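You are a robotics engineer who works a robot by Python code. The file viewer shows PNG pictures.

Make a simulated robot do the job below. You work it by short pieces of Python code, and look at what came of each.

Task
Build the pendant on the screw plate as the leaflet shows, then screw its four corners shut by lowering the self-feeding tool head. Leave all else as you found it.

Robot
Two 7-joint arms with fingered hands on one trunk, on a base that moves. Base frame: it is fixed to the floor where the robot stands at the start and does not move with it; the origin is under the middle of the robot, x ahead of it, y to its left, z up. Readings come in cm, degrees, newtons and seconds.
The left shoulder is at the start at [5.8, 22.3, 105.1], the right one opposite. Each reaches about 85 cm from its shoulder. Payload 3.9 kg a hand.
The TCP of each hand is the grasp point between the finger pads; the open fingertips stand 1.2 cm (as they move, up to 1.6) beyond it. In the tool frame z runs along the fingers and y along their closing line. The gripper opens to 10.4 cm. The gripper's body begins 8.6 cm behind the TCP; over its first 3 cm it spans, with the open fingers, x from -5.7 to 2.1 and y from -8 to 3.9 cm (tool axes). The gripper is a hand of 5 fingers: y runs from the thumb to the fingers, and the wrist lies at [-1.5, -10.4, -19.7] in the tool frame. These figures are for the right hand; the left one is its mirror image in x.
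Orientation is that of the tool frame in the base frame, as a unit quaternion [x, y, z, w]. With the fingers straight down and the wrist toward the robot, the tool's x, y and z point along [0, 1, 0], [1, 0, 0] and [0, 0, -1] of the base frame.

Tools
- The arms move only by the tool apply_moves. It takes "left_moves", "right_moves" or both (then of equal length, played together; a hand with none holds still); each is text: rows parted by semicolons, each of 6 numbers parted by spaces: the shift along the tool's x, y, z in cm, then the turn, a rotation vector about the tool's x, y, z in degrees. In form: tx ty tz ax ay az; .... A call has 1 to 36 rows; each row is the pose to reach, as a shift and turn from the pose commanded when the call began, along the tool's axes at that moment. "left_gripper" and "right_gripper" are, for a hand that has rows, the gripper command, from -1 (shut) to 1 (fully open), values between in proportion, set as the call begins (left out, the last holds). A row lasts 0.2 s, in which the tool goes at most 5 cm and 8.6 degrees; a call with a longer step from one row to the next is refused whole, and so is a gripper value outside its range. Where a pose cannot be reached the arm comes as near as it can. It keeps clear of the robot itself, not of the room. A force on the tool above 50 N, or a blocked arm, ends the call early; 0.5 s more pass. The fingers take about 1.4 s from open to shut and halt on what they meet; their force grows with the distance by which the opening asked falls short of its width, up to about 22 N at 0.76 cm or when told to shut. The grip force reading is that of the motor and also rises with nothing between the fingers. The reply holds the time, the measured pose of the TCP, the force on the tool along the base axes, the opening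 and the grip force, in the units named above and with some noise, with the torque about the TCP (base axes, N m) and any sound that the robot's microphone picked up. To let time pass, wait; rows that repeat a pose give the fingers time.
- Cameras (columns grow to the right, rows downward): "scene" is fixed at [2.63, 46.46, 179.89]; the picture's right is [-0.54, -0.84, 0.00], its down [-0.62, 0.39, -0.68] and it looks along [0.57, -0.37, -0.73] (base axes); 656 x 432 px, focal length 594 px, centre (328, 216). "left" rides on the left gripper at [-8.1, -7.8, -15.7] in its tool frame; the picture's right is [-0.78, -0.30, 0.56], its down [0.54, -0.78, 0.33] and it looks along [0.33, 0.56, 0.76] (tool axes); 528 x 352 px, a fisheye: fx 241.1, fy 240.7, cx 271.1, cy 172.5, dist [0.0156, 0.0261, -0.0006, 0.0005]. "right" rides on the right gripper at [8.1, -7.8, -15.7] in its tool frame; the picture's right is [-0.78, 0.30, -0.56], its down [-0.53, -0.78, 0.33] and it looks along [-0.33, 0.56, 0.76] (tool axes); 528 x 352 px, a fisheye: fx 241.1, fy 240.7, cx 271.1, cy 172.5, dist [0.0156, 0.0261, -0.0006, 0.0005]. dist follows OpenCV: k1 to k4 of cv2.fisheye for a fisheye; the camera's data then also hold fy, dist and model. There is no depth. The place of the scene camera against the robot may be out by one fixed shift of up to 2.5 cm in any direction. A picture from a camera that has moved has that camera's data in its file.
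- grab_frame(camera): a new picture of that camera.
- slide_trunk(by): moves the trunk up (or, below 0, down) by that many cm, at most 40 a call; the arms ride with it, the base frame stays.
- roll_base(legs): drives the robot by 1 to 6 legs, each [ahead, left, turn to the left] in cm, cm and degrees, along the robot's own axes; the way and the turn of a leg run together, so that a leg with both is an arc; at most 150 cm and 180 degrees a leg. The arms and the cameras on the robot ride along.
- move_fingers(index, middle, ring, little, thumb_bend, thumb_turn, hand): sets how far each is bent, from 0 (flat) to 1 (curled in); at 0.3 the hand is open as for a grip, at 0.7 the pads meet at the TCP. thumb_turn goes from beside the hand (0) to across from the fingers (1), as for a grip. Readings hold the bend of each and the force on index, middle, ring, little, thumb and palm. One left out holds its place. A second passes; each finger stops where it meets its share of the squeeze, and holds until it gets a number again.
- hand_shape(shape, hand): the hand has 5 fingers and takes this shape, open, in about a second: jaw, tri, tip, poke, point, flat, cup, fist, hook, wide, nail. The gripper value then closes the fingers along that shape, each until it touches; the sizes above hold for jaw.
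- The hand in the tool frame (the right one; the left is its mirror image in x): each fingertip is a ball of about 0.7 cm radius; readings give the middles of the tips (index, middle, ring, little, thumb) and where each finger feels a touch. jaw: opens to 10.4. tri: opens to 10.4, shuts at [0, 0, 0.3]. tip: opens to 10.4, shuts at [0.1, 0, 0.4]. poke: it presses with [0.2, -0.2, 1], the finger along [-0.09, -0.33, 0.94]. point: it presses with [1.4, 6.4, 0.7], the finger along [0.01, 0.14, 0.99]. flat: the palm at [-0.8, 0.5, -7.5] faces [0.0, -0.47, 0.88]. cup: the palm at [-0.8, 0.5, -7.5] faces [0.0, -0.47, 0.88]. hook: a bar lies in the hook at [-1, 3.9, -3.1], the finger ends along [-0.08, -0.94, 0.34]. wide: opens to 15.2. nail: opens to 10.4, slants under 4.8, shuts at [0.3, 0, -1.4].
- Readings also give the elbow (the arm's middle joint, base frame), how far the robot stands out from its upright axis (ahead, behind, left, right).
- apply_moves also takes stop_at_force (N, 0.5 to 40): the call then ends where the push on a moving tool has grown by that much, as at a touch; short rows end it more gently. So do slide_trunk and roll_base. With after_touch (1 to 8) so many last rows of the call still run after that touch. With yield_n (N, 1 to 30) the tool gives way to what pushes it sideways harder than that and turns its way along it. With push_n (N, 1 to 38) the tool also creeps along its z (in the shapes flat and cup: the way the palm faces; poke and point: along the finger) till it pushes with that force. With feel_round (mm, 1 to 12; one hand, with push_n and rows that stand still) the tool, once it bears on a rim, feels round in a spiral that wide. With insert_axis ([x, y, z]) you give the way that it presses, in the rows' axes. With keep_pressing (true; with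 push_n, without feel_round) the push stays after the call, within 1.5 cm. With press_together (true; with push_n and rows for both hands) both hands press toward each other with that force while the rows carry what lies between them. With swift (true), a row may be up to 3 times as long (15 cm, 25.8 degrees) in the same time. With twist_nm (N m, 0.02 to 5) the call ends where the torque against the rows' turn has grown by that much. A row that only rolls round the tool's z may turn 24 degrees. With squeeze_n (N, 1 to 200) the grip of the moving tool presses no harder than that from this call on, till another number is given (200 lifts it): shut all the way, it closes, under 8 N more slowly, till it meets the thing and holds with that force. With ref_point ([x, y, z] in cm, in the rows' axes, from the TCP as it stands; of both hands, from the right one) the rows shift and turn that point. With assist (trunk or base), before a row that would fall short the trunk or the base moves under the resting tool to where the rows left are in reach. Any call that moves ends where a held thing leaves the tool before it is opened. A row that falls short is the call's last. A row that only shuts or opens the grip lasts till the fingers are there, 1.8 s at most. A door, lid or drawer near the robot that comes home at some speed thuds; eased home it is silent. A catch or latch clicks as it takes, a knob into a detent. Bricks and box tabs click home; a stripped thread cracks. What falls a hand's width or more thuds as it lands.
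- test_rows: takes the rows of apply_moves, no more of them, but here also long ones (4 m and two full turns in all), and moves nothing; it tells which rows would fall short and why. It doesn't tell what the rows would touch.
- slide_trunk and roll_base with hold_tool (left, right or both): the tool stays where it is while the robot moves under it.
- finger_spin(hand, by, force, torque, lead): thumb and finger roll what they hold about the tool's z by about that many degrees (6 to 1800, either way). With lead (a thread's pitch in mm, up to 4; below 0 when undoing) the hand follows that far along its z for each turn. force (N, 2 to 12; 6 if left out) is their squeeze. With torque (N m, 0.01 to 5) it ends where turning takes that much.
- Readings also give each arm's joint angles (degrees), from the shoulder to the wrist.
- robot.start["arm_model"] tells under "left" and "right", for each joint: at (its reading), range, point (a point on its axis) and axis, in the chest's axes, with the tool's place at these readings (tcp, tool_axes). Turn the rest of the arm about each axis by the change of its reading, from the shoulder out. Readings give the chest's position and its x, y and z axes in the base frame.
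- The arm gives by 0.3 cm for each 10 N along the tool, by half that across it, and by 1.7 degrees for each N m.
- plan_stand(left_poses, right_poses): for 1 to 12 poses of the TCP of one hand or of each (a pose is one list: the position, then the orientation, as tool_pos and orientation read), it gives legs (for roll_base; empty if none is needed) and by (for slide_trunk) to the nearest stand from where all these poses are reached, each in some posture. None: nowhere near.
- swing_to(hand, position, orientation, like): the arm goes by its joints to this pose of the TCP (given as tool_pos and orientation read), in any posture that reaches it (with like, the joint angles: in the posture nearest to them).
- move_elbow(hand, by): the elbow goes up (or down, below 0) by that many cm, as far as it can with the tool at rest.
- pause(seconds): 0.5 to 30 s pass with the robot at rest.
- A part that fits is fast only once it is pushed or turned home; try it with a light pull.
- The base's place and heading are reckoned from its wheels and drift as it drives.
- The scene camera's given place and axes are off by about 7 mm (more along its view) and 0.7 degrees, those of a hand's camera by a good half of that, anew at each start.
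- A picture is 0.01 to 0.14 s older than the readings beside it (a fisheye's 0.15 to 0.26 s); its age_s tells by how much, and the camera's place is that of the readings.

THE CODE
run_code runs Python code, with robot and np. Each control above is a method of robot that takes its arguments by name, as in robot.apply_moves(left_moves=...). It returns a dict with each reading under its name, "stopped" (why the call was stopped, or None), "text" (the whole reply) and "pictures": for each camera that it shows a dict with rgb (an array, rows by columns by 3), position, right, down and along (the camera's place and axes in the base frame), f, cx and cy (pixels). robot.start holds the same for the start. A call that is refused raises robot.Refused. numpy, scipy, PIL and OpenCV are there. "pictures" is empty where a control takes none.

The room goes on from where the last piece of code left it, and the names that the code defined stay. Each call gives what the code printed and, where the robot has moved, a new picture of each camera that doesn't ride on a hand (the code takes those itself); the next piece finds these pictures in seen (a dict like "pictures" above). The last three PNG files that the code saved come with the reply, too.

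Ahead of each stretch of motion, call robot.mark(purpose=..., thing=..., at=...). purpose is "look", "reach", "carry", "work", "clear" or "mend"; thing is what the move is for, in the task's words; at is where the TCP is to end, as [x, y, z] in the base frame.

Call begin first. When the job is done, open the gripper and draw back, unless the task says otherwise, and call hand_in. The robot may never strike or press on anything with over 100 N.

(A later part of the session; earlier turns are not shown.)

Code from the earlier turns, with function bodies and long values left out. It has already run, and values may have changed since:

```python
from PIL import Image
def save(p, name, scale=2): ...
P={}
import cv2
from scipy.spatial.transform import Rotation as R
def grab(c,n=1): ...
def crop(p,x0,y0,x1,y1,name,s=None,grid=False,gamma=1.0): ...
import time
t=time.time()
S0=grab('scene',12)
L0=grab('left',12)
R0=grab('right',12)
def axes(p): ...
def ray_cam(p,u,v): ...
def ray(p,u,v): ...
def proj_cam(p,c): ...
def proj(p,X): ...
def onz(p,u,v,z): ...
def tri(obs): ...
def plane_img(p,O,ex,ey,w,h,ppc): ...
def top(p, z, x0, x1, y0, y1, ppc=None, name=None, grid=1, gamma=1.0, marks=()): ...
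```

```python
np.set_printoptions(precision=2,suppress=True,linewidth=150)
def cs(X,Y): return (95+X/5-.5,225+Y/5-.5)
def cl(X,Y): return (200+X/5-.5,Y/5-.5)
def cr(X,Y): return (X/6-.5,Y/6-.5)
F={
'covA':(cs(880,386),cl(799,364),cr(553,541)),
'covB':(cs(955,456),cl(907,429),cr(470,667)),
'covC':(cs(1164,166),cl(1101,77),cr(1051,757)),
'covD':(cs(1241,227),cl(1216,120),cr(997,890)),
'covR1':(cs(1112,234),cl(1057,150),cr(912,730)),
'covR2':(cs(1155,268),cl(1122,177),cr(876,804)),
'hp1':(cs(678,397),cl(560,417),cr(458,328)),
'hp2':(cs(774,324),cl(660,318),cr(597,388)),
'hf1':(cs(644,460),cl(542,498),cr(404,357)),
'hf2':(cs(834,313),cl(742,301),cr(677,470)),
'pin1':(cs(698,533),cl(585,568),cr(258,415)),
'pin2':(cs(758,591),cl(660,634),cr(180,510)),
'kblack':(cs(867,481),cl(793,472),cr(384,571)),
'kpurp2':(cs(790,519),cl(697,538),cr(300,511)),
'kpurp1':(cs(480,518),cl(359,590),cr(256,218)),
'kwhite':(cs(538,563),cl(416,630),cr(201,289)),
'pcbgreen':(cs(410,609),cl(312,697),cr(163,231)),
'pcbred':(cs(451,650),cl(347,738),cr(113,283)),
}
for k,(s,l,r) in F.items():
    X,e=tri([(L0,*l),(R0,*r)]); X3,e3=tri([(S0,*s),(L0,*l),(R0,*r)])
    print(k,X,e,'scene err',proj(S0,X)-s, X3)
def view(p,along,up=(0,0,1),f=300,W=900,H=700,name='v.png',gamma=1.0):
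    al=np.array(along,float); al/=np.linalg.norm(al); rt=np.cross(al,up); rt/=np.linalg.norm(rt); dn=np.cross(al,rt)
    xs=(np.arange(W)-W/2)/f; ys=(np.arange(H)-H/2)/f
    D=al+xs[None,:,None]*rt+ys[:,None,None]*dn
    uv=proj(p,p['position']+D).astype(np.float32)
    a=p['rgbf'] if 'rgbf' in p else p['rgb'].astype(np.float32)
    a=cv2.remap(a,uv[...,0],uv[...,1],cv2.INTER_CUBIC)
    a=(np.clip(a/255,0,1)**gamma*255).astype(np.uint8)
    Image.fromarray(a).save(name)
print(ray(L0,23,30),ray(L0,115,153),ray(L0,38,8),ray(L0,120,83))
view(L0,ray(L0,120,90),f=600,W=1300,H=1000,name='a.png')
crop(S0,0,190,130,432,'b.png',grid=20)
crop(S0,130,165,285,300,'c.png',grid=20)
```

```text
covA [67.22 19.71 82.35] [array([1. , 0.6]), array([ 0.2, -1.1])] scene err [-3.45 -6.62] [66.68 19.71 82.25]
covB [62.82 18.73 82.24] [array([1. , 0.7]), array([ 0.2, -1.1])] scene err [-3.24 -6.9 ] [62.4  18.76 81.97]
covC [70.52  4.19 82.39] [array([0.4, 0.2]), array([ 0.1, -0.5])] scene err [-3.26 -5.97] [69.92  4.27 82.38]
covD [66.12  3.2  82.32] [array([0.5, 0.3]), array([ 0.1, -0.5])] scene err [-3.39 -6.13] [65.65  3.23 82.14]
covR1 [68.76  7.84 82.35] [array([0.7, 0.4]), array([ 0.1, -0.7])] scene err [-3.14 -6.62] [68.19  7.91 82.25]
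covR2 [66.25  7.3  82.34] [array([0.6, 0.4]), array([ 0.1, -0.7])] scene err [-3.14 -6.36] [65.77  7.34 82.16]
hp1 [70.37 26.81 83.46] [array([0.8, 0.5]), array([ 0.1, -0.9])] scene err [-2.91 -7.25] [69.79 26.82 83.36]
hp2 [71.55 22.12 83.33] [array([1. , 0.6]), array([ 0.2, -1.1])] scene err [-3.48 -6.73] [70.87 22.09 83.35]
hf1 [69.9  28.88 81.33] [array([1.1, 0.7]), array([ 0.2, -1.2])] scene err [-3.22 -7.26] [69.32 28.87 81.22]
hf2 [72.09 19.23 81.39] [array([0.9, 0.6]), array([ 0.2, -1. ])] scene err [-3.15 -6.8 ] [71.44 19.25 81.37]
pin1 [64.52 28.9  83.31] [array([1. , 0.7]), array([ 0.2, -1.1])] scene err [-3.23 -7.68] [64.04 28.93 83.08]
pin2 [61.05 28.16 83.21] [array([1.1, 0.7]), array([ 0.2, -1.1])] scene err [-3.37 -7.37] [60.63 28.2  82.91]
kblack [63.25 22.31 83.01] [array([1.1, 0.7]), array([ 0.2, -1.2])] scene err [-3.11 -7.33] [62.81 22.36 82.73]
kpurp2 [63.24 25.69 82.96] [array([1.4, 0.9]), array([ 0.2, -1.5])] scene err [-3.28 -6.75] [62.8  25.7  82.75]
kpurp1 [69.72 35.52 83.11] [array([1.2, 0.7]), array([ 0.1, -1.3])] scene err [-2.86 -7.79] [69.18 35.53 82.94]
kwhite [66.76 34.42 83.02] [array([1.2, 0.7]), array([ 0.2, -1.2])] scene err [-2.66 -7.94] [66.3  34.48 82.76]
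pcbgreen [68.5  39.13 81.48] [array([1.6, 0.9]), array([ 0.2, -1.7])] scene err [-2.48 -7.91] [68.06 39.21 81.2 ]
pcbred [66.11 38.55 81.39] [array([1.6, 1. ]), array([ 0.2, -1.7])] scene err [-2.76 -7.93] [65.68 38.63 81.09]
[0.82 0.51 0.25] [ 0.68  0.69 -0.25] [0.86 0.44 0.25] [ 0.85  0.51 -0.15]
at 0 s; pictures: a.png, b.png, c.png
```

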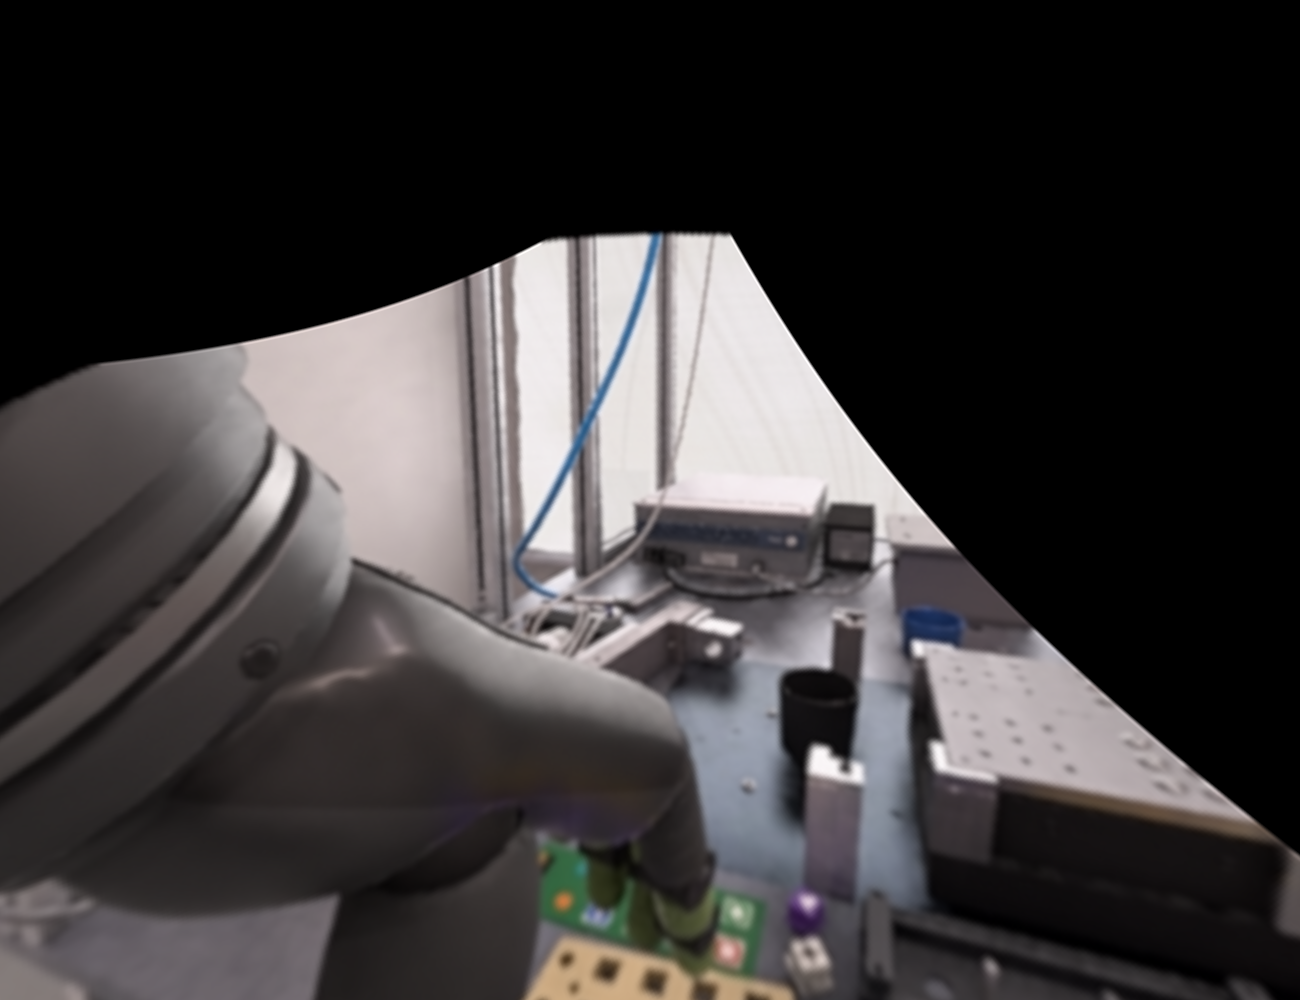

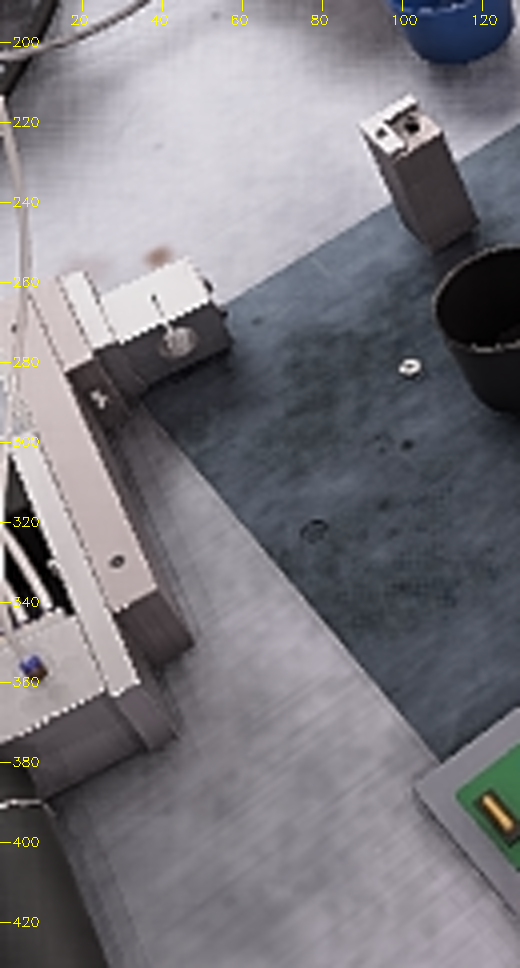

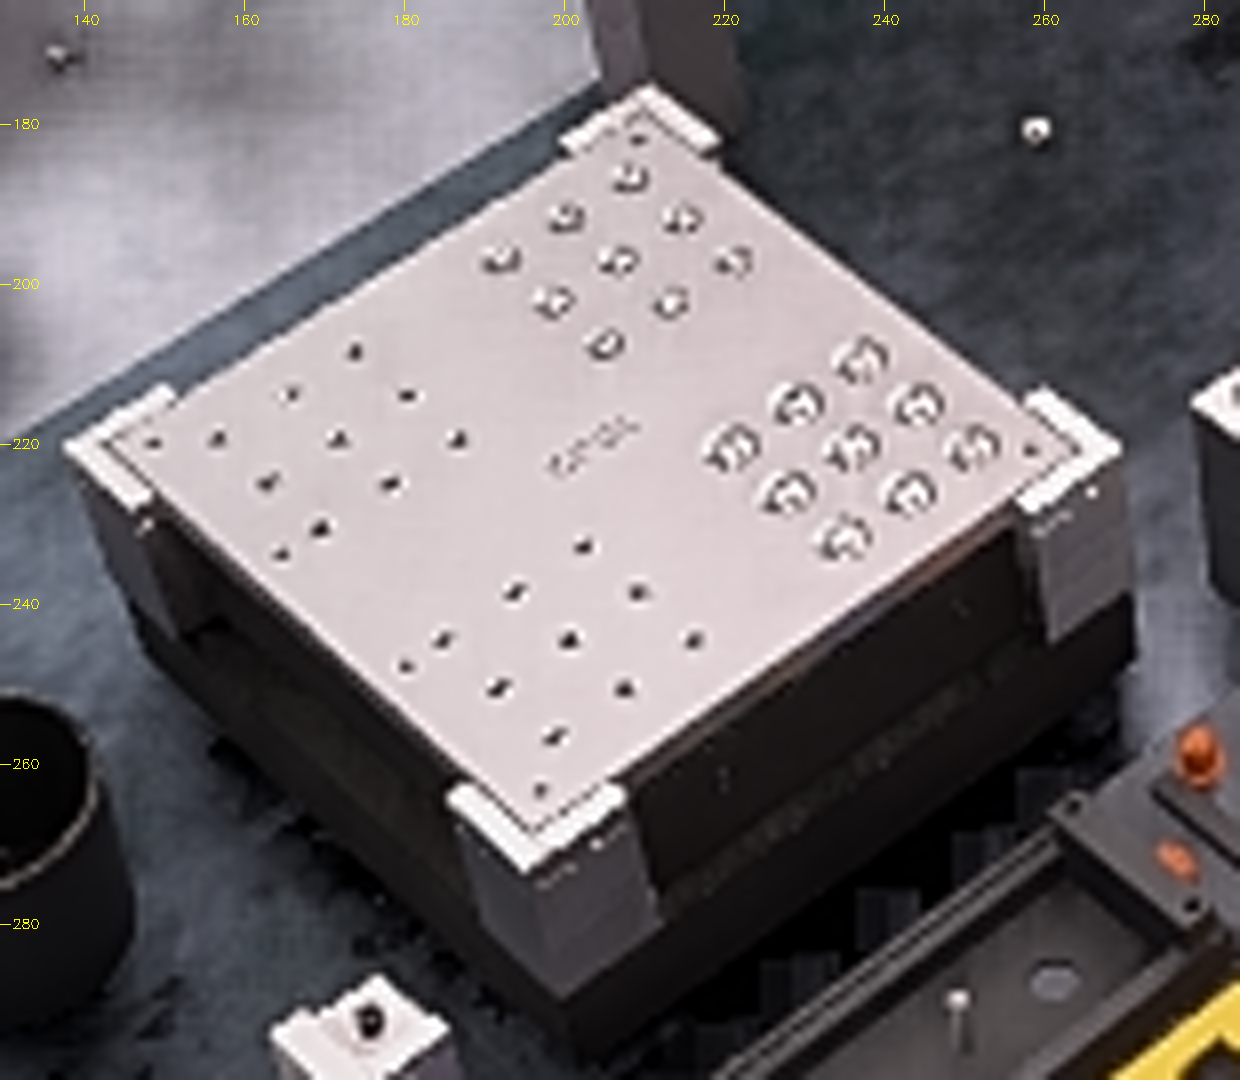

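```python
from scipy.optimize import least_squares
def adj(p,d):
    q=dict(p); A=axes(p); 
    U,_,Vt=np.linalg.svd(A); A=U@Vt
    Rm=R.from_rotvec(np.radians(d[3:])).as_matrix()
    q['position']=p['position']+A.T@d[:3]
    A2=Rm@A
    q['right'],q['down'],q['along']=A2
    return q
def cc(X,Y): return (130+X/8-.5,165+Y/8-.5)
obs=[]
for k,(s,l,r) in F.items():
    obs+= [(k,0,s),(k,1,l),(k,2,r)]
# plate holes
obs+=[('pNLc',0,cc(540,790)),('pNLc',1,cl(322,252)),]
obs=obs[:-2]
ph={'n11':(cc(570,640),cl(323,124),cr(726,9)[:0] ),}
obs+=[('n_fr',0,cc(695,640)),('n_fr',1,cl(430,124)),('n_fr',2,cr(792,71)),
      ('n_mr',0,cc(638,592)),('n_mr',1,cl(369,102)),('n_mr',2,cr(829,37)),
      ('n_fm',0,cc(625,689)),('n_fm',1,cl(387,151)),('n_fm',2,cr(730,44)),
      ('n_mm',0,cc(570,640)),('n_mm',1,cl(326,124)),('n_mm',2,cr(769,12)),
      ('n_fl',0,cc(555,737)),('n_fl',1,cl(342,180)),('n_fl',2,cr(670,20)),
      ('cFR',0,cc(1031,450)),('cFR',2,cr(1071,220)),
      ('lfTR',0,(285+645/5-.5,55+43/5-.5)),('lfTR',2,(185+1157/5-.5,580/5-.5)),
      ('lfBL',0,(285+287/5-.5,55+999/5-.5)),('lfBL',2,(185+30/5-.5,706/5-.5)),
]
cams=[S0,L0,R0]
names=sorted(set(o[0] for o in obs))
X0=np.array([tri([(cams[c],*uv) for k,c,uv in obs if k==n])[0] for n in names])
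def res(x):
    cs_=[adj(cams[i],x[6*i:6*i+6]) for i in range(3)]
    X=x[18:].reshape(-1,3); out=[]
    for k,c,uv in obs: out+=list((proj(cs_[c],X[names.index(k)])-uv)/0.3)
    out+=list(x[:3]/1.5)+list(x[3:6]/0.5)
    for i in (1,2): out+=list(x[6*i:6*i+3]/0.25)+list(x[6*i+3:6*i+6]/0.25)
    return np.array(out)
sol=least_squares(res,np.r_[np.zeros(18),X0.ravel()],loss='soft_l1')
print(sol.x[:18].reshape(3,6), np.std(sol.fun))
XW=dict(zip(names,sol.x[18:].reshape(-1,3)))
for k in XW: print(k,XW[k])
S0c,L0c,R0c=[adj(cams[i],sol.x[6*i:6*i+6]) for i in range(3)]
dS=sol.x[:6].copy()
top(S0c,82.0,52,110,-25,70,name='a.png',grid=5)
top(S0c,XW['n_mm'][2],72,102,10,40,name='b.png',grid=2)
```

```text
[[ 0.81 -0.21 -0.06 -0.43  0.66 -0.41]
 [-0.08 -0.09  0.08  0.72 -0.55  0.12]
 [-0.03  0.13 -0.05 -0.05 -0.04 -0.2 ]] 2.4341469527579274
cFR [82.42 13.73 88.68]
covA [67.23 19.77 82.05]
covB [62.79 18.79 81.98]
covC [70.64  4.15 82.01]
covD [66.16  3.18 82.01]
covR1 [68.82  7.85 81.98]
covR2 [66.28  7.31 82.02]
hf1 [69.94 29.01 80.93]
hf2 [72.18 19.3  80.97]
hp1 [70.46 26.94 83.04]
hp2 [71.61 22.19 82.98]
kblack [63.23 22.4  82.7 ]
kpurp1 [69.8  35.73 82.66]
kpurp2 [63.21 25.77 82.72]
kwhite [66.82 34.64 82.58]
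lfBL [70.67  0.41 80.77]
lfTR [ 92.59 -33.51 104.75]
n_fl [80.15 28.22 88.75]
n_fm [80.57 26.04 88.81]
n_fr [81.25 24.   88.56]
n_mm [82.87 26.63 88.92]
n_mr [83.43 24.51 88.84]
pcbgreen [68.62 39.42 80.98]
pcbred [66.17 38.79 80.95]
pin1 [64.5  29.01 82.98]
pin2 [60.99 28.24 82.95]
at 0 s; pictures: a.png, b.png
```

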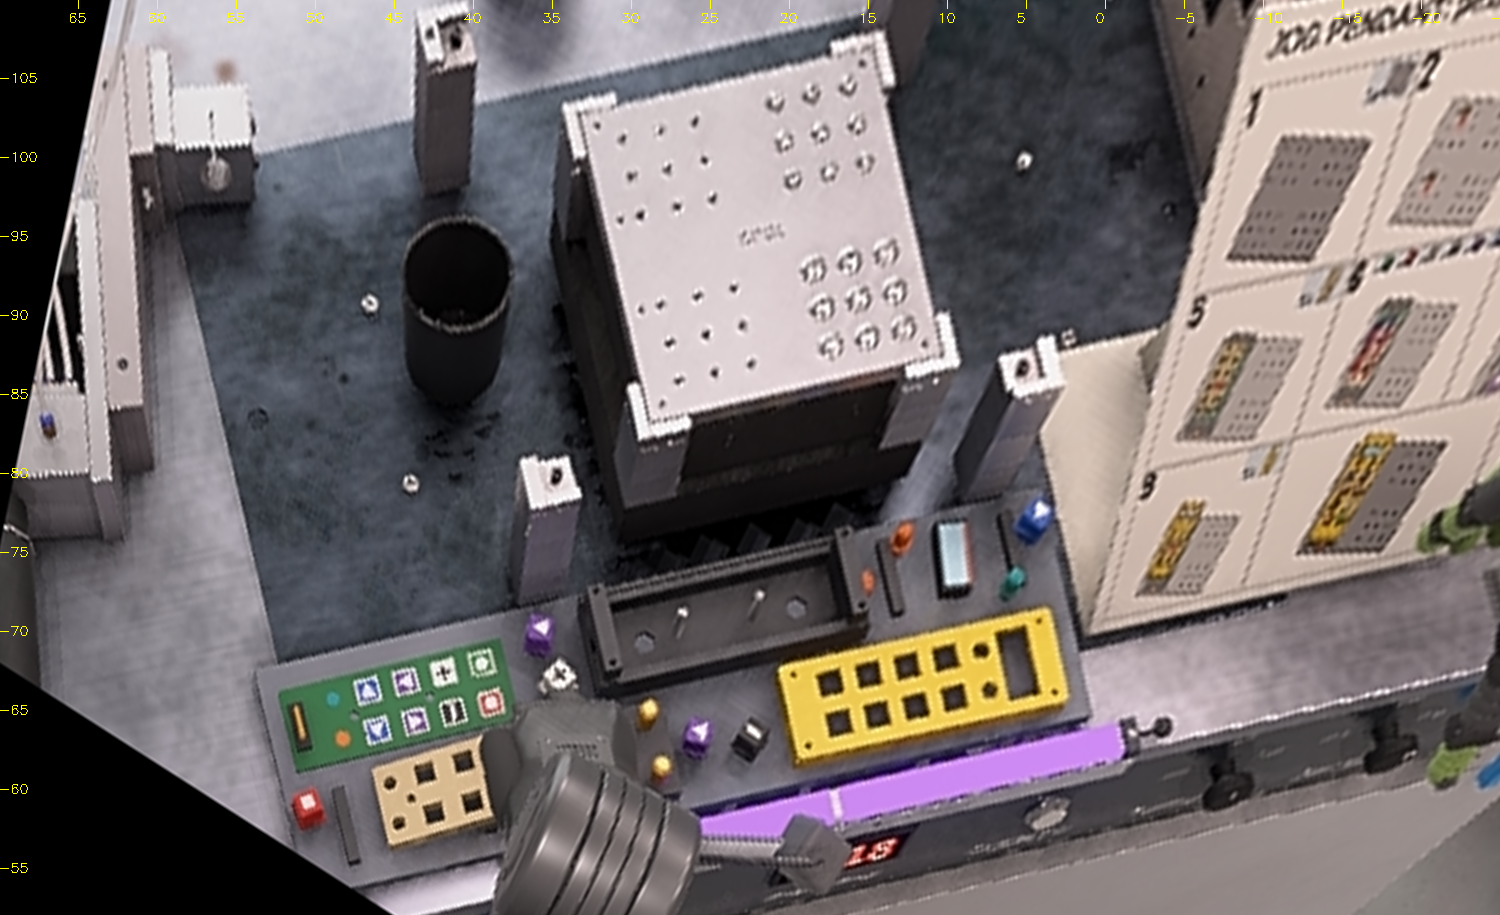

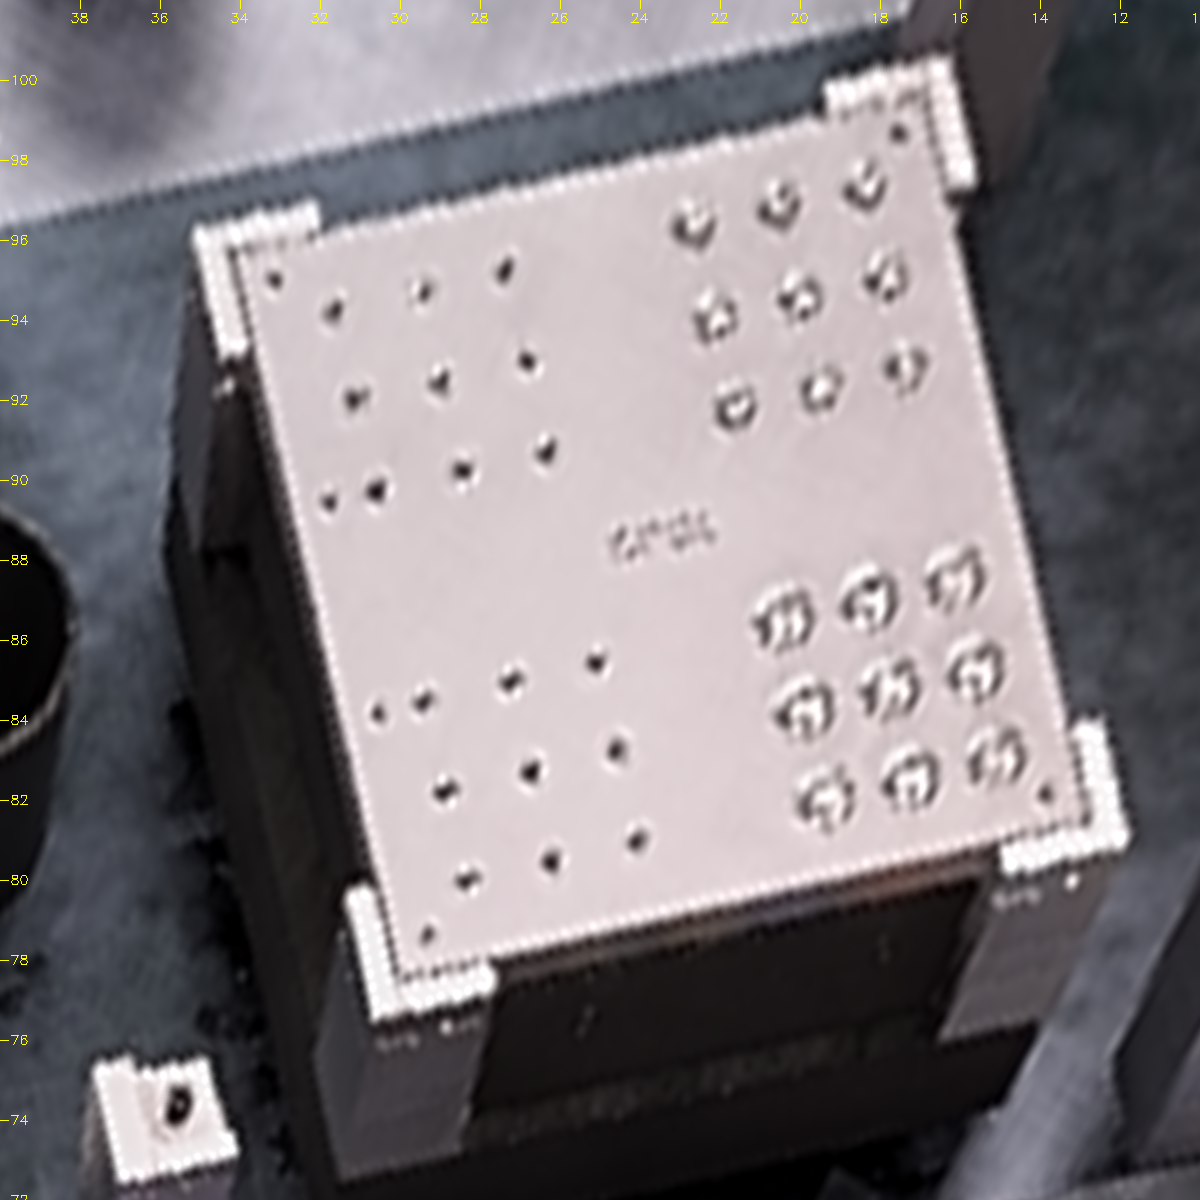

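```python
for (k,c,uv),r in zip(obs,sol.fun[:2*len(obs)].reshape(-1,2)):
    if np.abs(r).max()>2: print(k,c,r*0.3)
crop(S0,0,240,80,432,'a.png',s=7,grid=20)
crop(L0,100,40,220,200,'b.png',s=8,grid=20)
crop(L0,130,180,400,352,'c.png',grid=20)
```

```text
n_mr 1 [4.96 0.57]
n_mr 2 [-0.07 -0.69]
n_fm 0 [ 0.61 -0.25]
n_fm 1 [-0.16  1.25]
n_mm 0 [ 0.02 -0.6 ]
n_mm 1 [5.2 3.8]
n_mm 2 [-0.08 -0.92]
n_fl 1 [0.01 4.  ]
at 0 s; pictures: a.png, b.png, c.png
```

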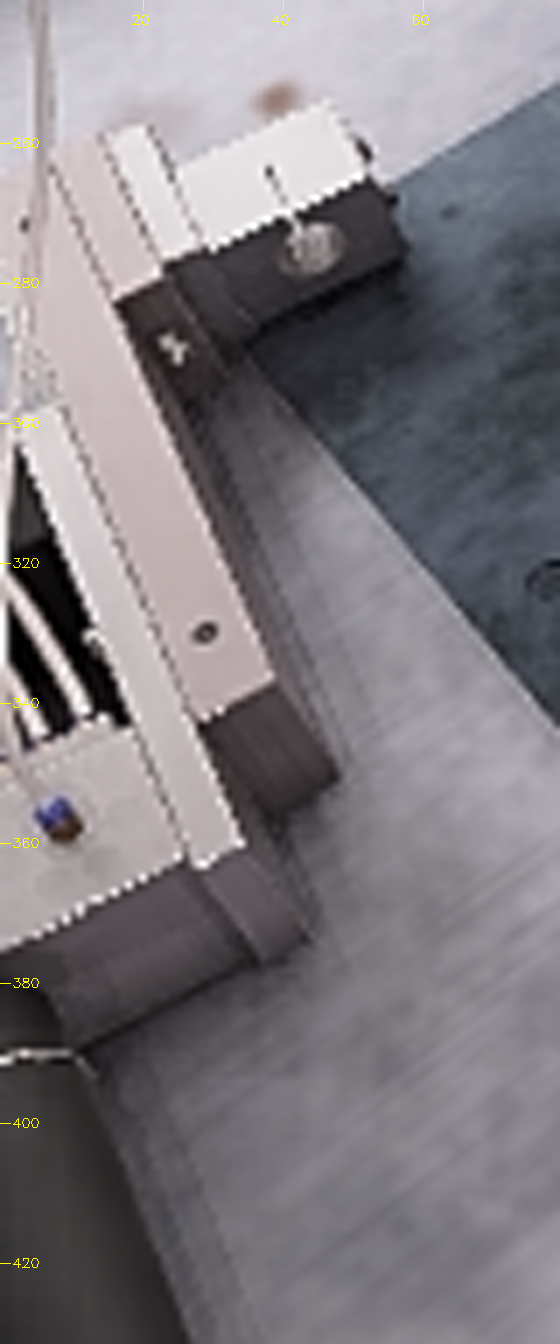

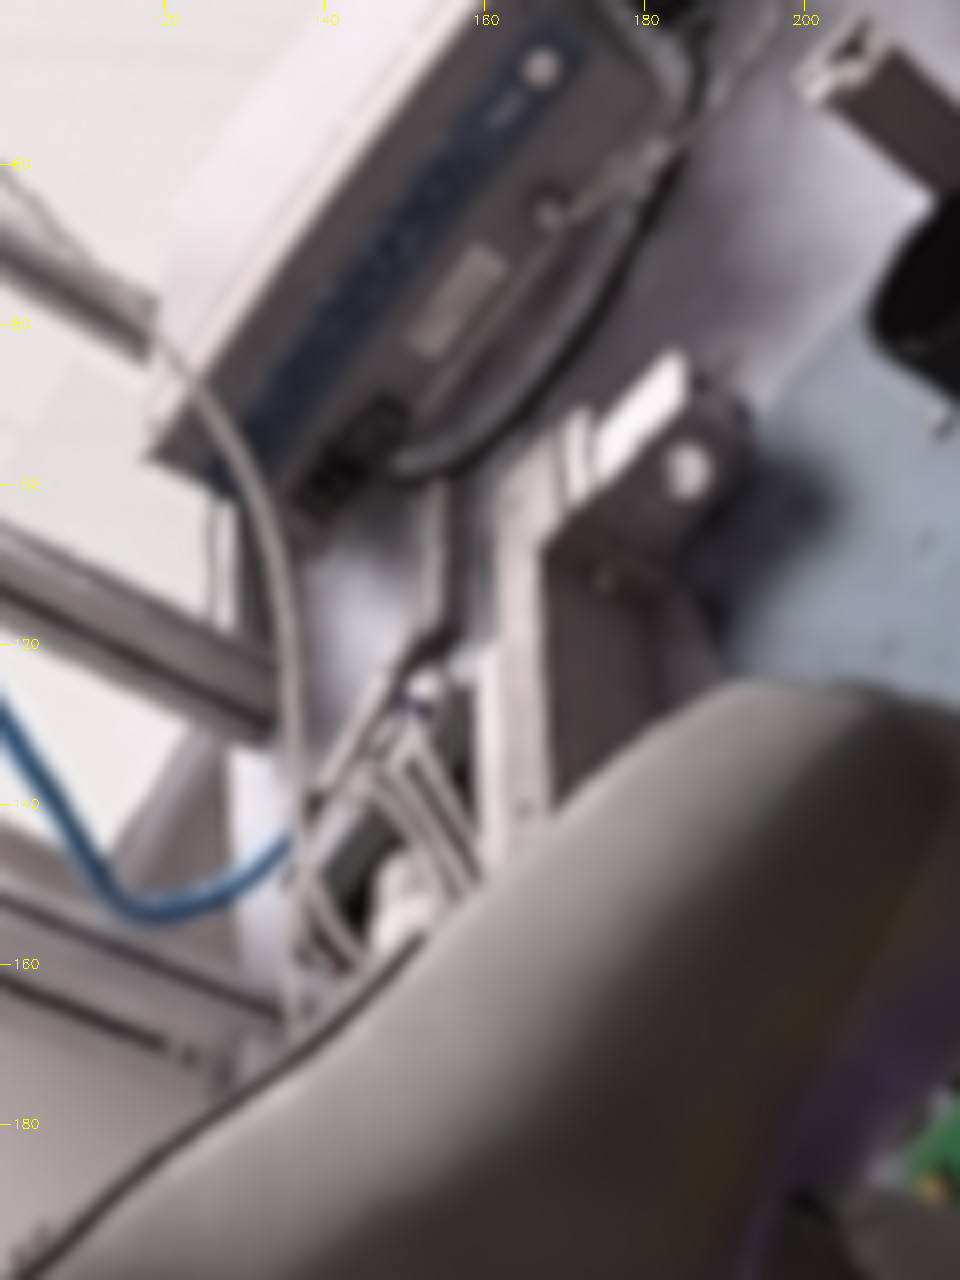

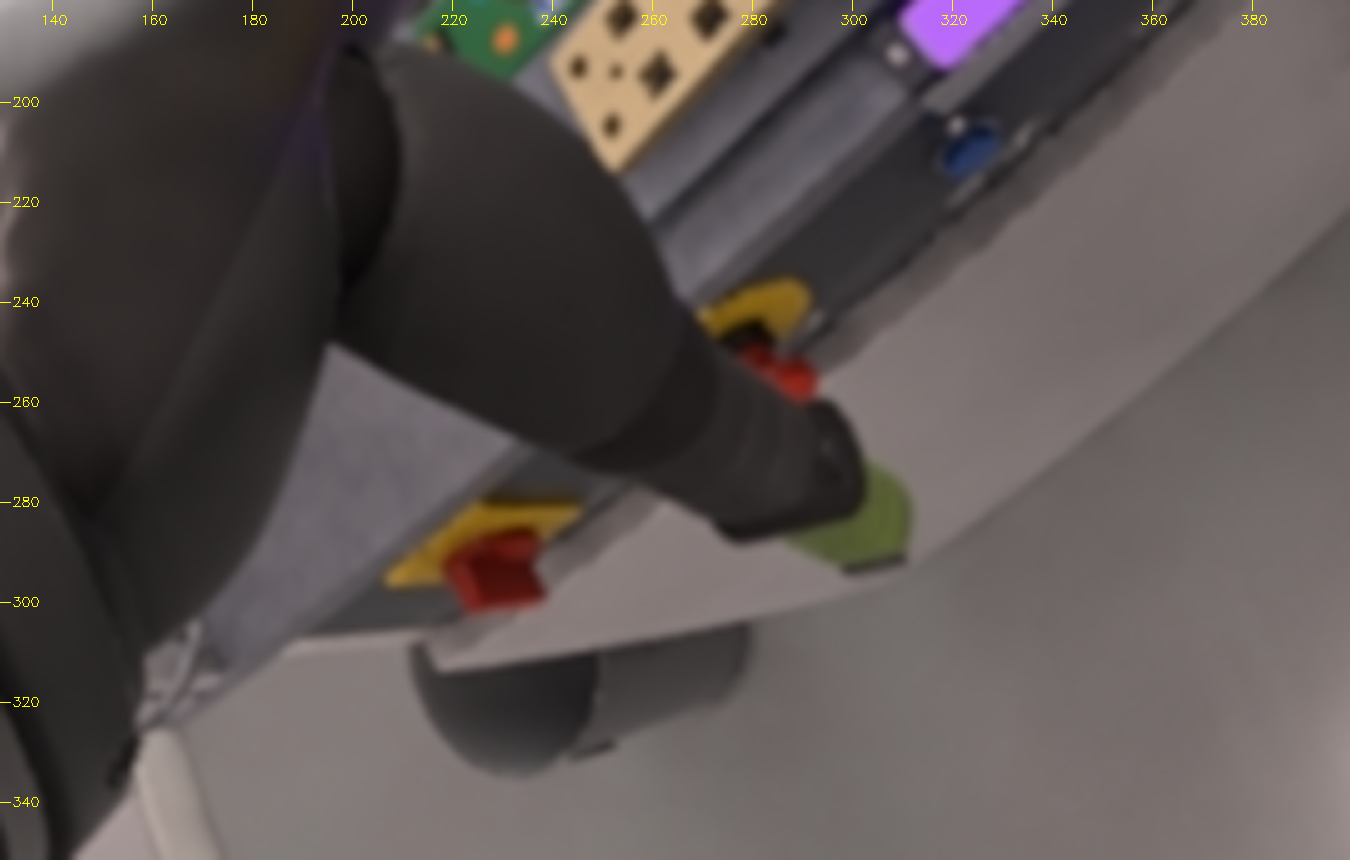

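```python
obs=[o for o in obs if not (o[0].startswith('n_') and o[1]==1)]
sol=least_squares(res,np.r_[np.zeros(18),X0.ravel()],loss='soft_l1')
print(sol.x[:18].reshape(3,6), np.std(sol.fun))
XW=dict(zip(names,sol.x[18:].reshape(-1,3)))
for k in XW: print(k,XW[k])
S0c,L0c,R0c=[adj(cams[i],sol.x[6*i:6*i+6]) for i in range(3)]
dS=sol.x[:6].copy(); dL=sol.x[6:12].copy(); dR=sol.x[12:18].copy()
def Rdown(yaw,tilt_y=0,tilt_x=0):
    # fingers down, tool y at heading yaw; then tilts about the tool's own y and x
    M=R.from_euler('z',yaw,degrees=True).as_matrix()@np.array([[0,1,0],[1,0,0],[0,0,-1.]])
    return M@R.from_euler('y',tilt_y,degrees=True).as_matrix()@R.from_euler('x',tilt_x,degrees=True).as_matrix()
def pose(p,M): return [float(a) for a in p]+[float(a) for a in R.from_matrix(M).as_quat()]
for nm,kw in {
 'farpin L yaw12':dict(left_poses=[pose([92.5,29,90],Rdown(12.5))]),
 'farpin L yaw-30':dict(left_poses=[pose([92.5,29,90],Rdown(-30))]),
 'pcb L':dict(left_poses=[pose([87.5,28,90],Rdown(-77.5)),pose([66,44,81.5],Rdown(12.5))]),
 'cover R':dict(right_poses=[pose([87.5,28,91],Rdown(102.5)),pose([66,11,82],Rdown(12.5))]),
 'both':dict(left_poses=[pose([87.5,28,90],Rdown(-77.5)),pose([66,44,81.5],Rdown(12.5))],right_poses=[pose([87.5,28,91],Rdown(102.5)),pose([66,11,82],Rdown(12.5))]),
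}.items():
    try:
        r=robot.plan_stand(**kw); print(nm,r['text'] if r else r)
    except Exception as e: print(nm,e)
print(tri([(L0c,490,325),(R0c,38,330)]))
for z in (20,30,40): print(z,onz(R0c,70,298,z),onz(R0c,120,318,z),onz(R0c,140,350,z),onz(L0c,462,300,z),onz(L0c,500,252,z))
print('handles',tri([(S0c,95+1140/5-.5,225+705/5-.5),(L0c,*cl(1143,707)),(R0c,*cr(430,1030))]), tri([(S0c,*cs(1190,885)),(L0c,*cl(1187,855))]),tri([(S0c,*cs(1195,760)),(L0c,*cl(1203,762))]))
print('key',tri([(S0c,*cs(1335,360)),(L0c,*cl(1320,320))]))
```

```text
[[ 0.03 -1.03  0.2  -0.15  0.31 -0.31]
 [ 0.02  0.05 -0.02  0.1  -0.25  0.24]
 [ 0.   -0.03  0.02 -0.01  0.02 -0.34]] 0.3952060662856452
cFR [82.41 13.66 88.91]
covA [67.27 19.68 82.4 ]
covB [62.86 18.72 82.3 ]
covC [70.53  4.17 82.49]
covD [66.1   3.21 82.46]
covR1 [68.77  7.83 82.42]
covR2 [66.25  7.3  82.44]
hf1 [70.02 28.89 81.27]
hf2 [72.18 19.21 81.38]
hp1 [70.52 26.83 83.37]
hp2 [71.64 22.08 83.33]
kblack [63.32 22.31 83.01]
kpurp1 [69.91 35.6  82.98]
kpurp2 [63.32 25.68 83.  ]
kwhite [66.94 34.51 82.87]
lfBL [70.53  0.47 81.27]
lfTR [ 92.92 -33.72 104.62]
n_fl [80.25 28.15 88.88]
n_fm [80.72 26.04 88.9 ]
n_fr [81.23 23.87 88.88]
n_mm [82.99 26.52 88.87]
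n_mr [83.52 24.4  88.87]
pcbgreen [68.73 39.27 81.3 ]
pcbred [66.3  38.66 81.25]
pin1 [64.62 28.91 83.26]
pin2 [61.12 28.15 83.22]
farpin L yaw12 legs: [[30.0, 0.0, 0.0]]
by: 0.0
farpin L yaw-30 legs: [[30.0, 0.0, 0.0]]
by: 0.0
pcb L legs: [[30.0, 7.5, 0.0]]
by: 0.0
cover R legs: [[30.0, 7.5, 0.0], [0.0, 0.0, 60.0]]
by: 20.0
both legs: [[30.0, 7.5, 0.0], [0.0, 0.0, 15.0]]
by: 0.0
(array([12.22, 15.85, 26.5 ]), [array([-1. , -1.5]), array([-0.6,  1.6])])
20 [26.47 11.53 20.  ] [28.34 -7.6  20.  ] [ 19.84 -18.9   20.  ] [21.54 19.71 20.  ] [28.66  1.13 20.  ]
30 [28.66 10.36 30.  ] [30.34 -6.82 30.  ] [ 22.71 -16.97  30.  ] [23.67 20.56 30.  ] [30.    4.04 30.  ]
40 [30.85  9.19 40.  ] [32.34 -6.04 40.  ] [ 25.57 -15.03  40.  ] [25.8  21.41 40.  ] [31.35  6.95 40.  ]
handles (array([55.55, 16.03, 72.68]), [array([-4.5, -3.5]), array([0.7, 0.5]), array([-0.9,  5.6])]) (array([58.53, 10.65, 43.82]), [array([ 0.2, -0.1]), array([-0.1,  0.1])]) (array([58.18, 10.66, 56.86]), [array([-0.1,  0.1]), array([ 0.1, -0.1])])
key (array([65.35, -1.5 , 70.33]), [array([-0.1, -0.2]), array([0.2, 0.2])])
at 0 s; pictures: scene
```

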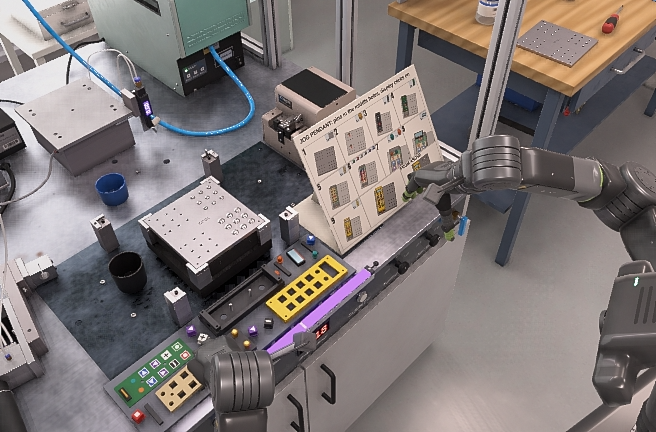

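```python
AM=robot.start['arm_model']
def fk(h,q,links=False):
    m=AM[h]; Rm=np.eye(3); t=np.zeros(3); pts=[]; axs=[]
    for i in range(7):
        a=np.array(m['axis'][i]); a=a/np.linalg.norm(a); p=np.array(m['point'][i])
        pts.append(Rm@p+t); axs.append(Rm@a)
        Ri=R.from_rotvec(a*np.radians(q[i]-m['at'][i])).as_matrix()
        t=t+Rm@(p-Ri@p); Rm=Rm@Ri
    P=Rm@np.array(m['tcp'])+t; M=Rm@np.array(m['tool_axes']).T
    return (P,M,np.array(pts),np.array(axs)) if links else (P,M)
def ik(h,P,M,q0,iters=80,mid=0.0):
    rg=np.array(AM[h]['range']); q=np.array(q0,float)
    for it in range(iters):
        p,m,pts,axs=fk(h,q,True)
        e=np.r_[P-p,20*R.from_matrix(M@m.T).as_rotvec()]
        if np.linalg.norm(e)<0.02: break
        J=np.vstack([np.cross(axs,p-pts).T,20*axs.T])
        free=np.ones(7)
        for k in range(3):
            Jf=J*free
            dq=np.degrees(Jf.T@np.linalg.solve(Jf@Jf.T+4*np.eye(6),e))
            dq*=min(1,15/max(1e-6,np.abs(dq).max()))
            bad=((q+dq<rg[:,0]+2)|(q+dq>rg[:,1]-2))&(free>0)
            if not bad.any(): break
            free[bad]=0
        q=np.clip(q+dq,rg[:,0]+2,rg[:,1]-2)
    return q,np.linalg.norm(e)
TH=12.7
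RB=R.from_euler('z',TH,degrees=True).as_matrix()
def B(u,v,z): return RB@np.array([u,v,z],float)
def toB(X): return np.asarray(X,float)@RB
for k in XW: print(k,toB(XW[k]))
CH0=np.array(robot.start['chest position'])-np.array([-0.18,0.23,0]); CA0=np.array(robot.start['chest axes'])
def chest_for(u,v,head,dz=0):
    Rz=R.from_euler('z',head,degrees=True).as_matrix()
    return B(u,v,dz)+Rz@CH0, (Rz@CA0.T)
rng=np.random.default_rng(0)
def sols(h,P,M,ch,n=12):
    cp,cR=ch; Pl=cR.T@(P-cp); Ml=cR.T@M; out=[]
    rg=np.array(AM[h]['range'])
    for i in range(n):
        q0=AM[h]['at'] if i==0 else rng.uniform(rg[:,0],rg[:,1])*0.8+0.1*rg.sum(1)
        q,e=ik(h,Pl,Ml,q0)
        if e<0.1: out.append((i,q,cp+cR@fk(h,q,True)[2][3]))
    return out
t=time.time()
for ub in (25,29):
  ch=chest_for(ub,8,TH)
  print('--- base u',ub)
  for h,nm,P,M in [('left','far0',B(96.5,8,90.5),Rdown(TH)),('left','far-45',B(96.5,8,90.5),Rdown(TH-45)),('left','mid-90',B(91.7,8,91),Rdown(TH-90)),('left','mid-90t',B(91.7,8,91),Rdown(TH-90,20)),('left','mid-90t-',B(91.7,8,91),Rdown(TH-90,-20)),
     ('left','pcb',B(75,30,81.5),Rdown(TH)),('left','pin',B(66,14,82.5),Rdown(TH)),('right','cov',B(67.5,-3.5,82),Rdown(TH)),('right','mid90',B(91.7,8,91),Rdown(TH+90)),('right','far0',B(96.5,8,91),Rdown(TH)),('right','far45',B(96.5,8,91),Rdown(TH+45))]:
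    s=sols(h,P,M,ch,6)
    print(h,nm,len(s),[ (i,np.round(q).astype(int).tolist()) for i,q,e in s[:3]])
print(time.time()-t)
```

```text
cFR [83.4  -4.79 88.91]
covA [69.96  4.41 82.4 ]
covB [65.44  4.44 82.3 ]
covC [ 69.72 -11.44  82.49]
covD [ 65.19 -11.4   82.46]
covR1 [68.81 -7.48 82.42]
covR2 [66.24 -7.45 82.44]
hf1 [74.65 12.79 81.27]
hf2 [74.64  2.87 81.38]
hp1 [74.7  10.67 83.37]
hp2 [74.74  5.79 83.33]
kblack [66.67  7.85 83.01]
kpurp1 [76.02 19.36 82.98]
kpurp2 [67.42 11.13 83.  ]
kwhite [72.89 18.95 82.87]
lfBL [ 68.91 -15.04  81.27]
lfTR [ 83.24 -53.33 104.62]
n_fl [84.48  9.82 88.88]
n_fm [84.47  7.65 88.9 ]
n_fr [84.5   5.43 88.88]
n_mm [86.79  7.63 88.87]
n_mr [86.84  5.44 88.87]
pcbgreen [75.69 23.2  81.3 ]
pcbred [73.17 23.14 81.25]
pin1 [69.39 14.   83.26]
pin2 [65.81 14.03 83.22]
--- base u 25
left far0 3 [(0, [87, -5, -43, 49, 23, -84, 35]), (1, [125, -6, -142, 49, 118, -45, 50]), (2, [80, -17, -13, 49, -6, -86, 21])]
left far-45 3 [(0, [90, -2, -37, 38, 51, -76, -19]), (4, [104, 5, -88, 38, 99, -59, -14]), (5, [119, -1, -140, 38, 159, -45, -28])]
left mid-90 0 []
left mid-90t 4 [(0, [83, 7, -40, 60, 67, -81, -59]), (2, [98, 16, -76, 59, 98, -63, -57]), (3, [78, -1, -23, 60, 51, -90, -64])]
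left mid-90t- 0 []
left pcb 2 [(0, [42, 35, -22, 123, 30, -101, 36]), (4, [-61, 124, 58, 123, 52, -60, 80])]
left pin 5 [(0, [72, 28, -70, 133, 37, -111, 84]), (1, [71, 28, -69, 134, 36, -112, 83]), (3, [72, 28, -69, 133, 36, -112, 83])]
right cov 3 [(0, [80, 42, -77, 135, -138, 98, -95]), (2, [128, 32, -129, 135, 52, -67, 113]), (3, [-58, 144, 58, 135, -129, 72, -71])]
right mid90 0 []
right far0 3 [(0, [98, 1, -73, 48, -129, 76, -134]), (2, [81, -20, -6, 48, -13, -85, 18]), (5, [104, 2, -86, 48, 63, -70, 50])]
right far45 3 [(3, [90, -3, -36, 37, 50, -76, -19]), (4, [87, -10, -14, 37, 29, -81, -25]), (5, [105, 5, -90, 37, 102, -58, -14])]
--- base u 29
left far0 2 [(0, [82, -1, -44, 65, 23, -92, 40]), (2, [117, 7, -112, 65, 81, -61, 64])]
left far-45 4 [(0, [83, 3, -38, 58, 50, -82, -9]), (1, [87, 8, -52, 58, 62, -76, -5]), (3, [79, -4, -23, 58, -144, 88, 164])]
left mid-90 3 [(0, [87, 2, -37, 46, 73, -95, -55]), (3, [123, 2, -142, 46, 1, 63, 102]), (4, [123, 2, -142, 46, 1, 63, 102])]
left mid-90t 4 [(0, [78, 10, -40, 74, 66, -84, -51]), (1, [87, 17, -57, 74, 80, -73, -48]), (4, [72, 1, -24, 74, 52, -94, -57])]
left mid-90t- 0 []
left pcb 4 [(0, [37, 37, -20, 131, 31, -104, 39]), (1, [-34, 140, 23, 131, -135, 43, -73]), (3, [-47, 126, 41, 131, 49, -56, 92])]
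left pin 2 [(0, [79, 28, -78, 140, 41, -113, 96]), (2, [79, 28, -79, 140, -139, 113, -84])]
right cov 0 []
right mid90 4 [(1, [107, 10, -95, 46, -51, 72, 121]), (2, [103, 10, -85, 46, 119, -75, -57]), (3, [90, 4, -46, 46, 82, -90, -54])]
right far0 3 [(0, [97, 7, -74, 65, -130, 82, -126]), (1, [76, -11, -24, 65, 2, -95, 27]), (2, [83, -1, -46, 65, 25, -92, 41])]
right far45 2 [(2, [102, 13, -83, 58, 89, -60, 0]), (3, [85, 5, -43, 58, 54, -80, -7])]
8.315006494522095
at 0 s; pictures: none, as the robot has not moved
```

```python
print('left post',toB(onz(L0c,163,325,80.3)),'right post',toB(onz(S0c,470,180,80.3)),toB(onz(S0c,466,165,80.3)))
print('bench edge',toB(onz(S0c,400,251,80.3)),toB(onz(L0c,262,240,80.3)),toB(onz(R0c,200,190,80.3)))
print('estop',toB(onz(L0c,288,255,74)))
print('post FL',toB(tri([(S0c,*cs(406,340)),(L0c,*cl(228,408)),(R0c,*cr(387,6))])[0]))
print('post FR',toB(tri([(S0c,285+6/5-.5,55+797/5-.5),(R0c,*cr(1204,357))])[0]))
print('leaflet TL',toB(onz(S0c,285+32/5-.5,55+410/5-.5,104.6)))
print('nose knob',toB(tri([(S0c,312/7-.5,240+248/7-.5),(L0c,100+690/8-.5,40+470/8-.5)])[0]),tri([(S0c,312/7-.5,240+248/7-.5),(L0c,100+690/8-.5,40+470/8-.5)])[1])
print('nose corner',toB(tri([(S0c,328/7-.5,240+100/7-.5),(L0c,100+675/8-.5,40+350/8-.5)])[0]))
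print('bar hole',toB(tri([(S0c,206/7-.5,240+632/7-.5),(L0c,100+527/8-.5,40+808/8-.5)])[0]))
def topB(p,z,u0,u1,v0,v1,ppc=None,name=None,grid=1,gamma=1.0,marks=(),RBm=None):
    if ppc is None: ppc=min(1500/(v1-v0),1200/(u1-u0))
    a=plane_img(p,B(u1,v1,z),B(0,-1,0),B(-1,0,0),v1-v0,u1-u0,ppc)
    a=(np.clip(a/255,0,1)**gamma*255).astype(np.uint8).copy()
    if grid:
        for y in np.arange(np.ceil(v0/grid)*grid,v1,grid):
            U=int((v1-y)*ppc); cv2.line(a,(U,0),(U,8),(255,255,0),1); cv2.putText(a,'%g'%y,(U-10,22),cv2.FONT_HERSHEY_SIMPLEX,0.45,(255,255,0),1)
        for x in np.arange(np.ceil(u0/grid)*grid,u1,grid):
            V=int((u1-x)*ppc); cv2.line(a,(0,V),(8,V),(255,255,0),1); cv2.putText(a,'%g'%x,(10,V+4),cv2.FONT_HERSHEY_SIMPLEX,0.45,(255,255,0),1)
    for m in marks:
        cv2.drawMarker(a,(int((v1-m[1])*ppc),int((u1-m[0])*ppc)),(255,0,0),cv2.MARKER_CROSS,12,1)
    if name: Image.fromarray(a).save(name)
    return a
topB(S0c,81.3,62,80,14,42,name='a.png')
topB(S0c,82.4,62,80,-15,17,name='b.png',gamma=0.7)
topB(R0c,82.4,62,80,-15,17,name='c.png',gamma=0.7)
```

```text
left post [60.9  64.43 80.3 ] right post [ 63.3  -54.29  80.3 ] [ 67.21 -58.06  80.3 ]
bench edge [ 61.01 -25.16  80.3 ] [61.67 32.97 80.3 ] [ 61.29 -19.29  80.3 ]
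estop [59.49 33.29 74.  ]
post FL [81.13 17.92 88.24]
post FR [ 81.15 -10.44  88.28]
leaflet TL [ 84.1  -15.86 104.6 ]
nose knob [108.79  32.8   82.23] [array([ 0.1, -0.3]), array([-0. ,  0.2])]
nose corner [111.27  30.09  84.66]
bar hole [95.93 41.3  85.21]
at 0 s; pictures: a.png, b.png, c.png
```

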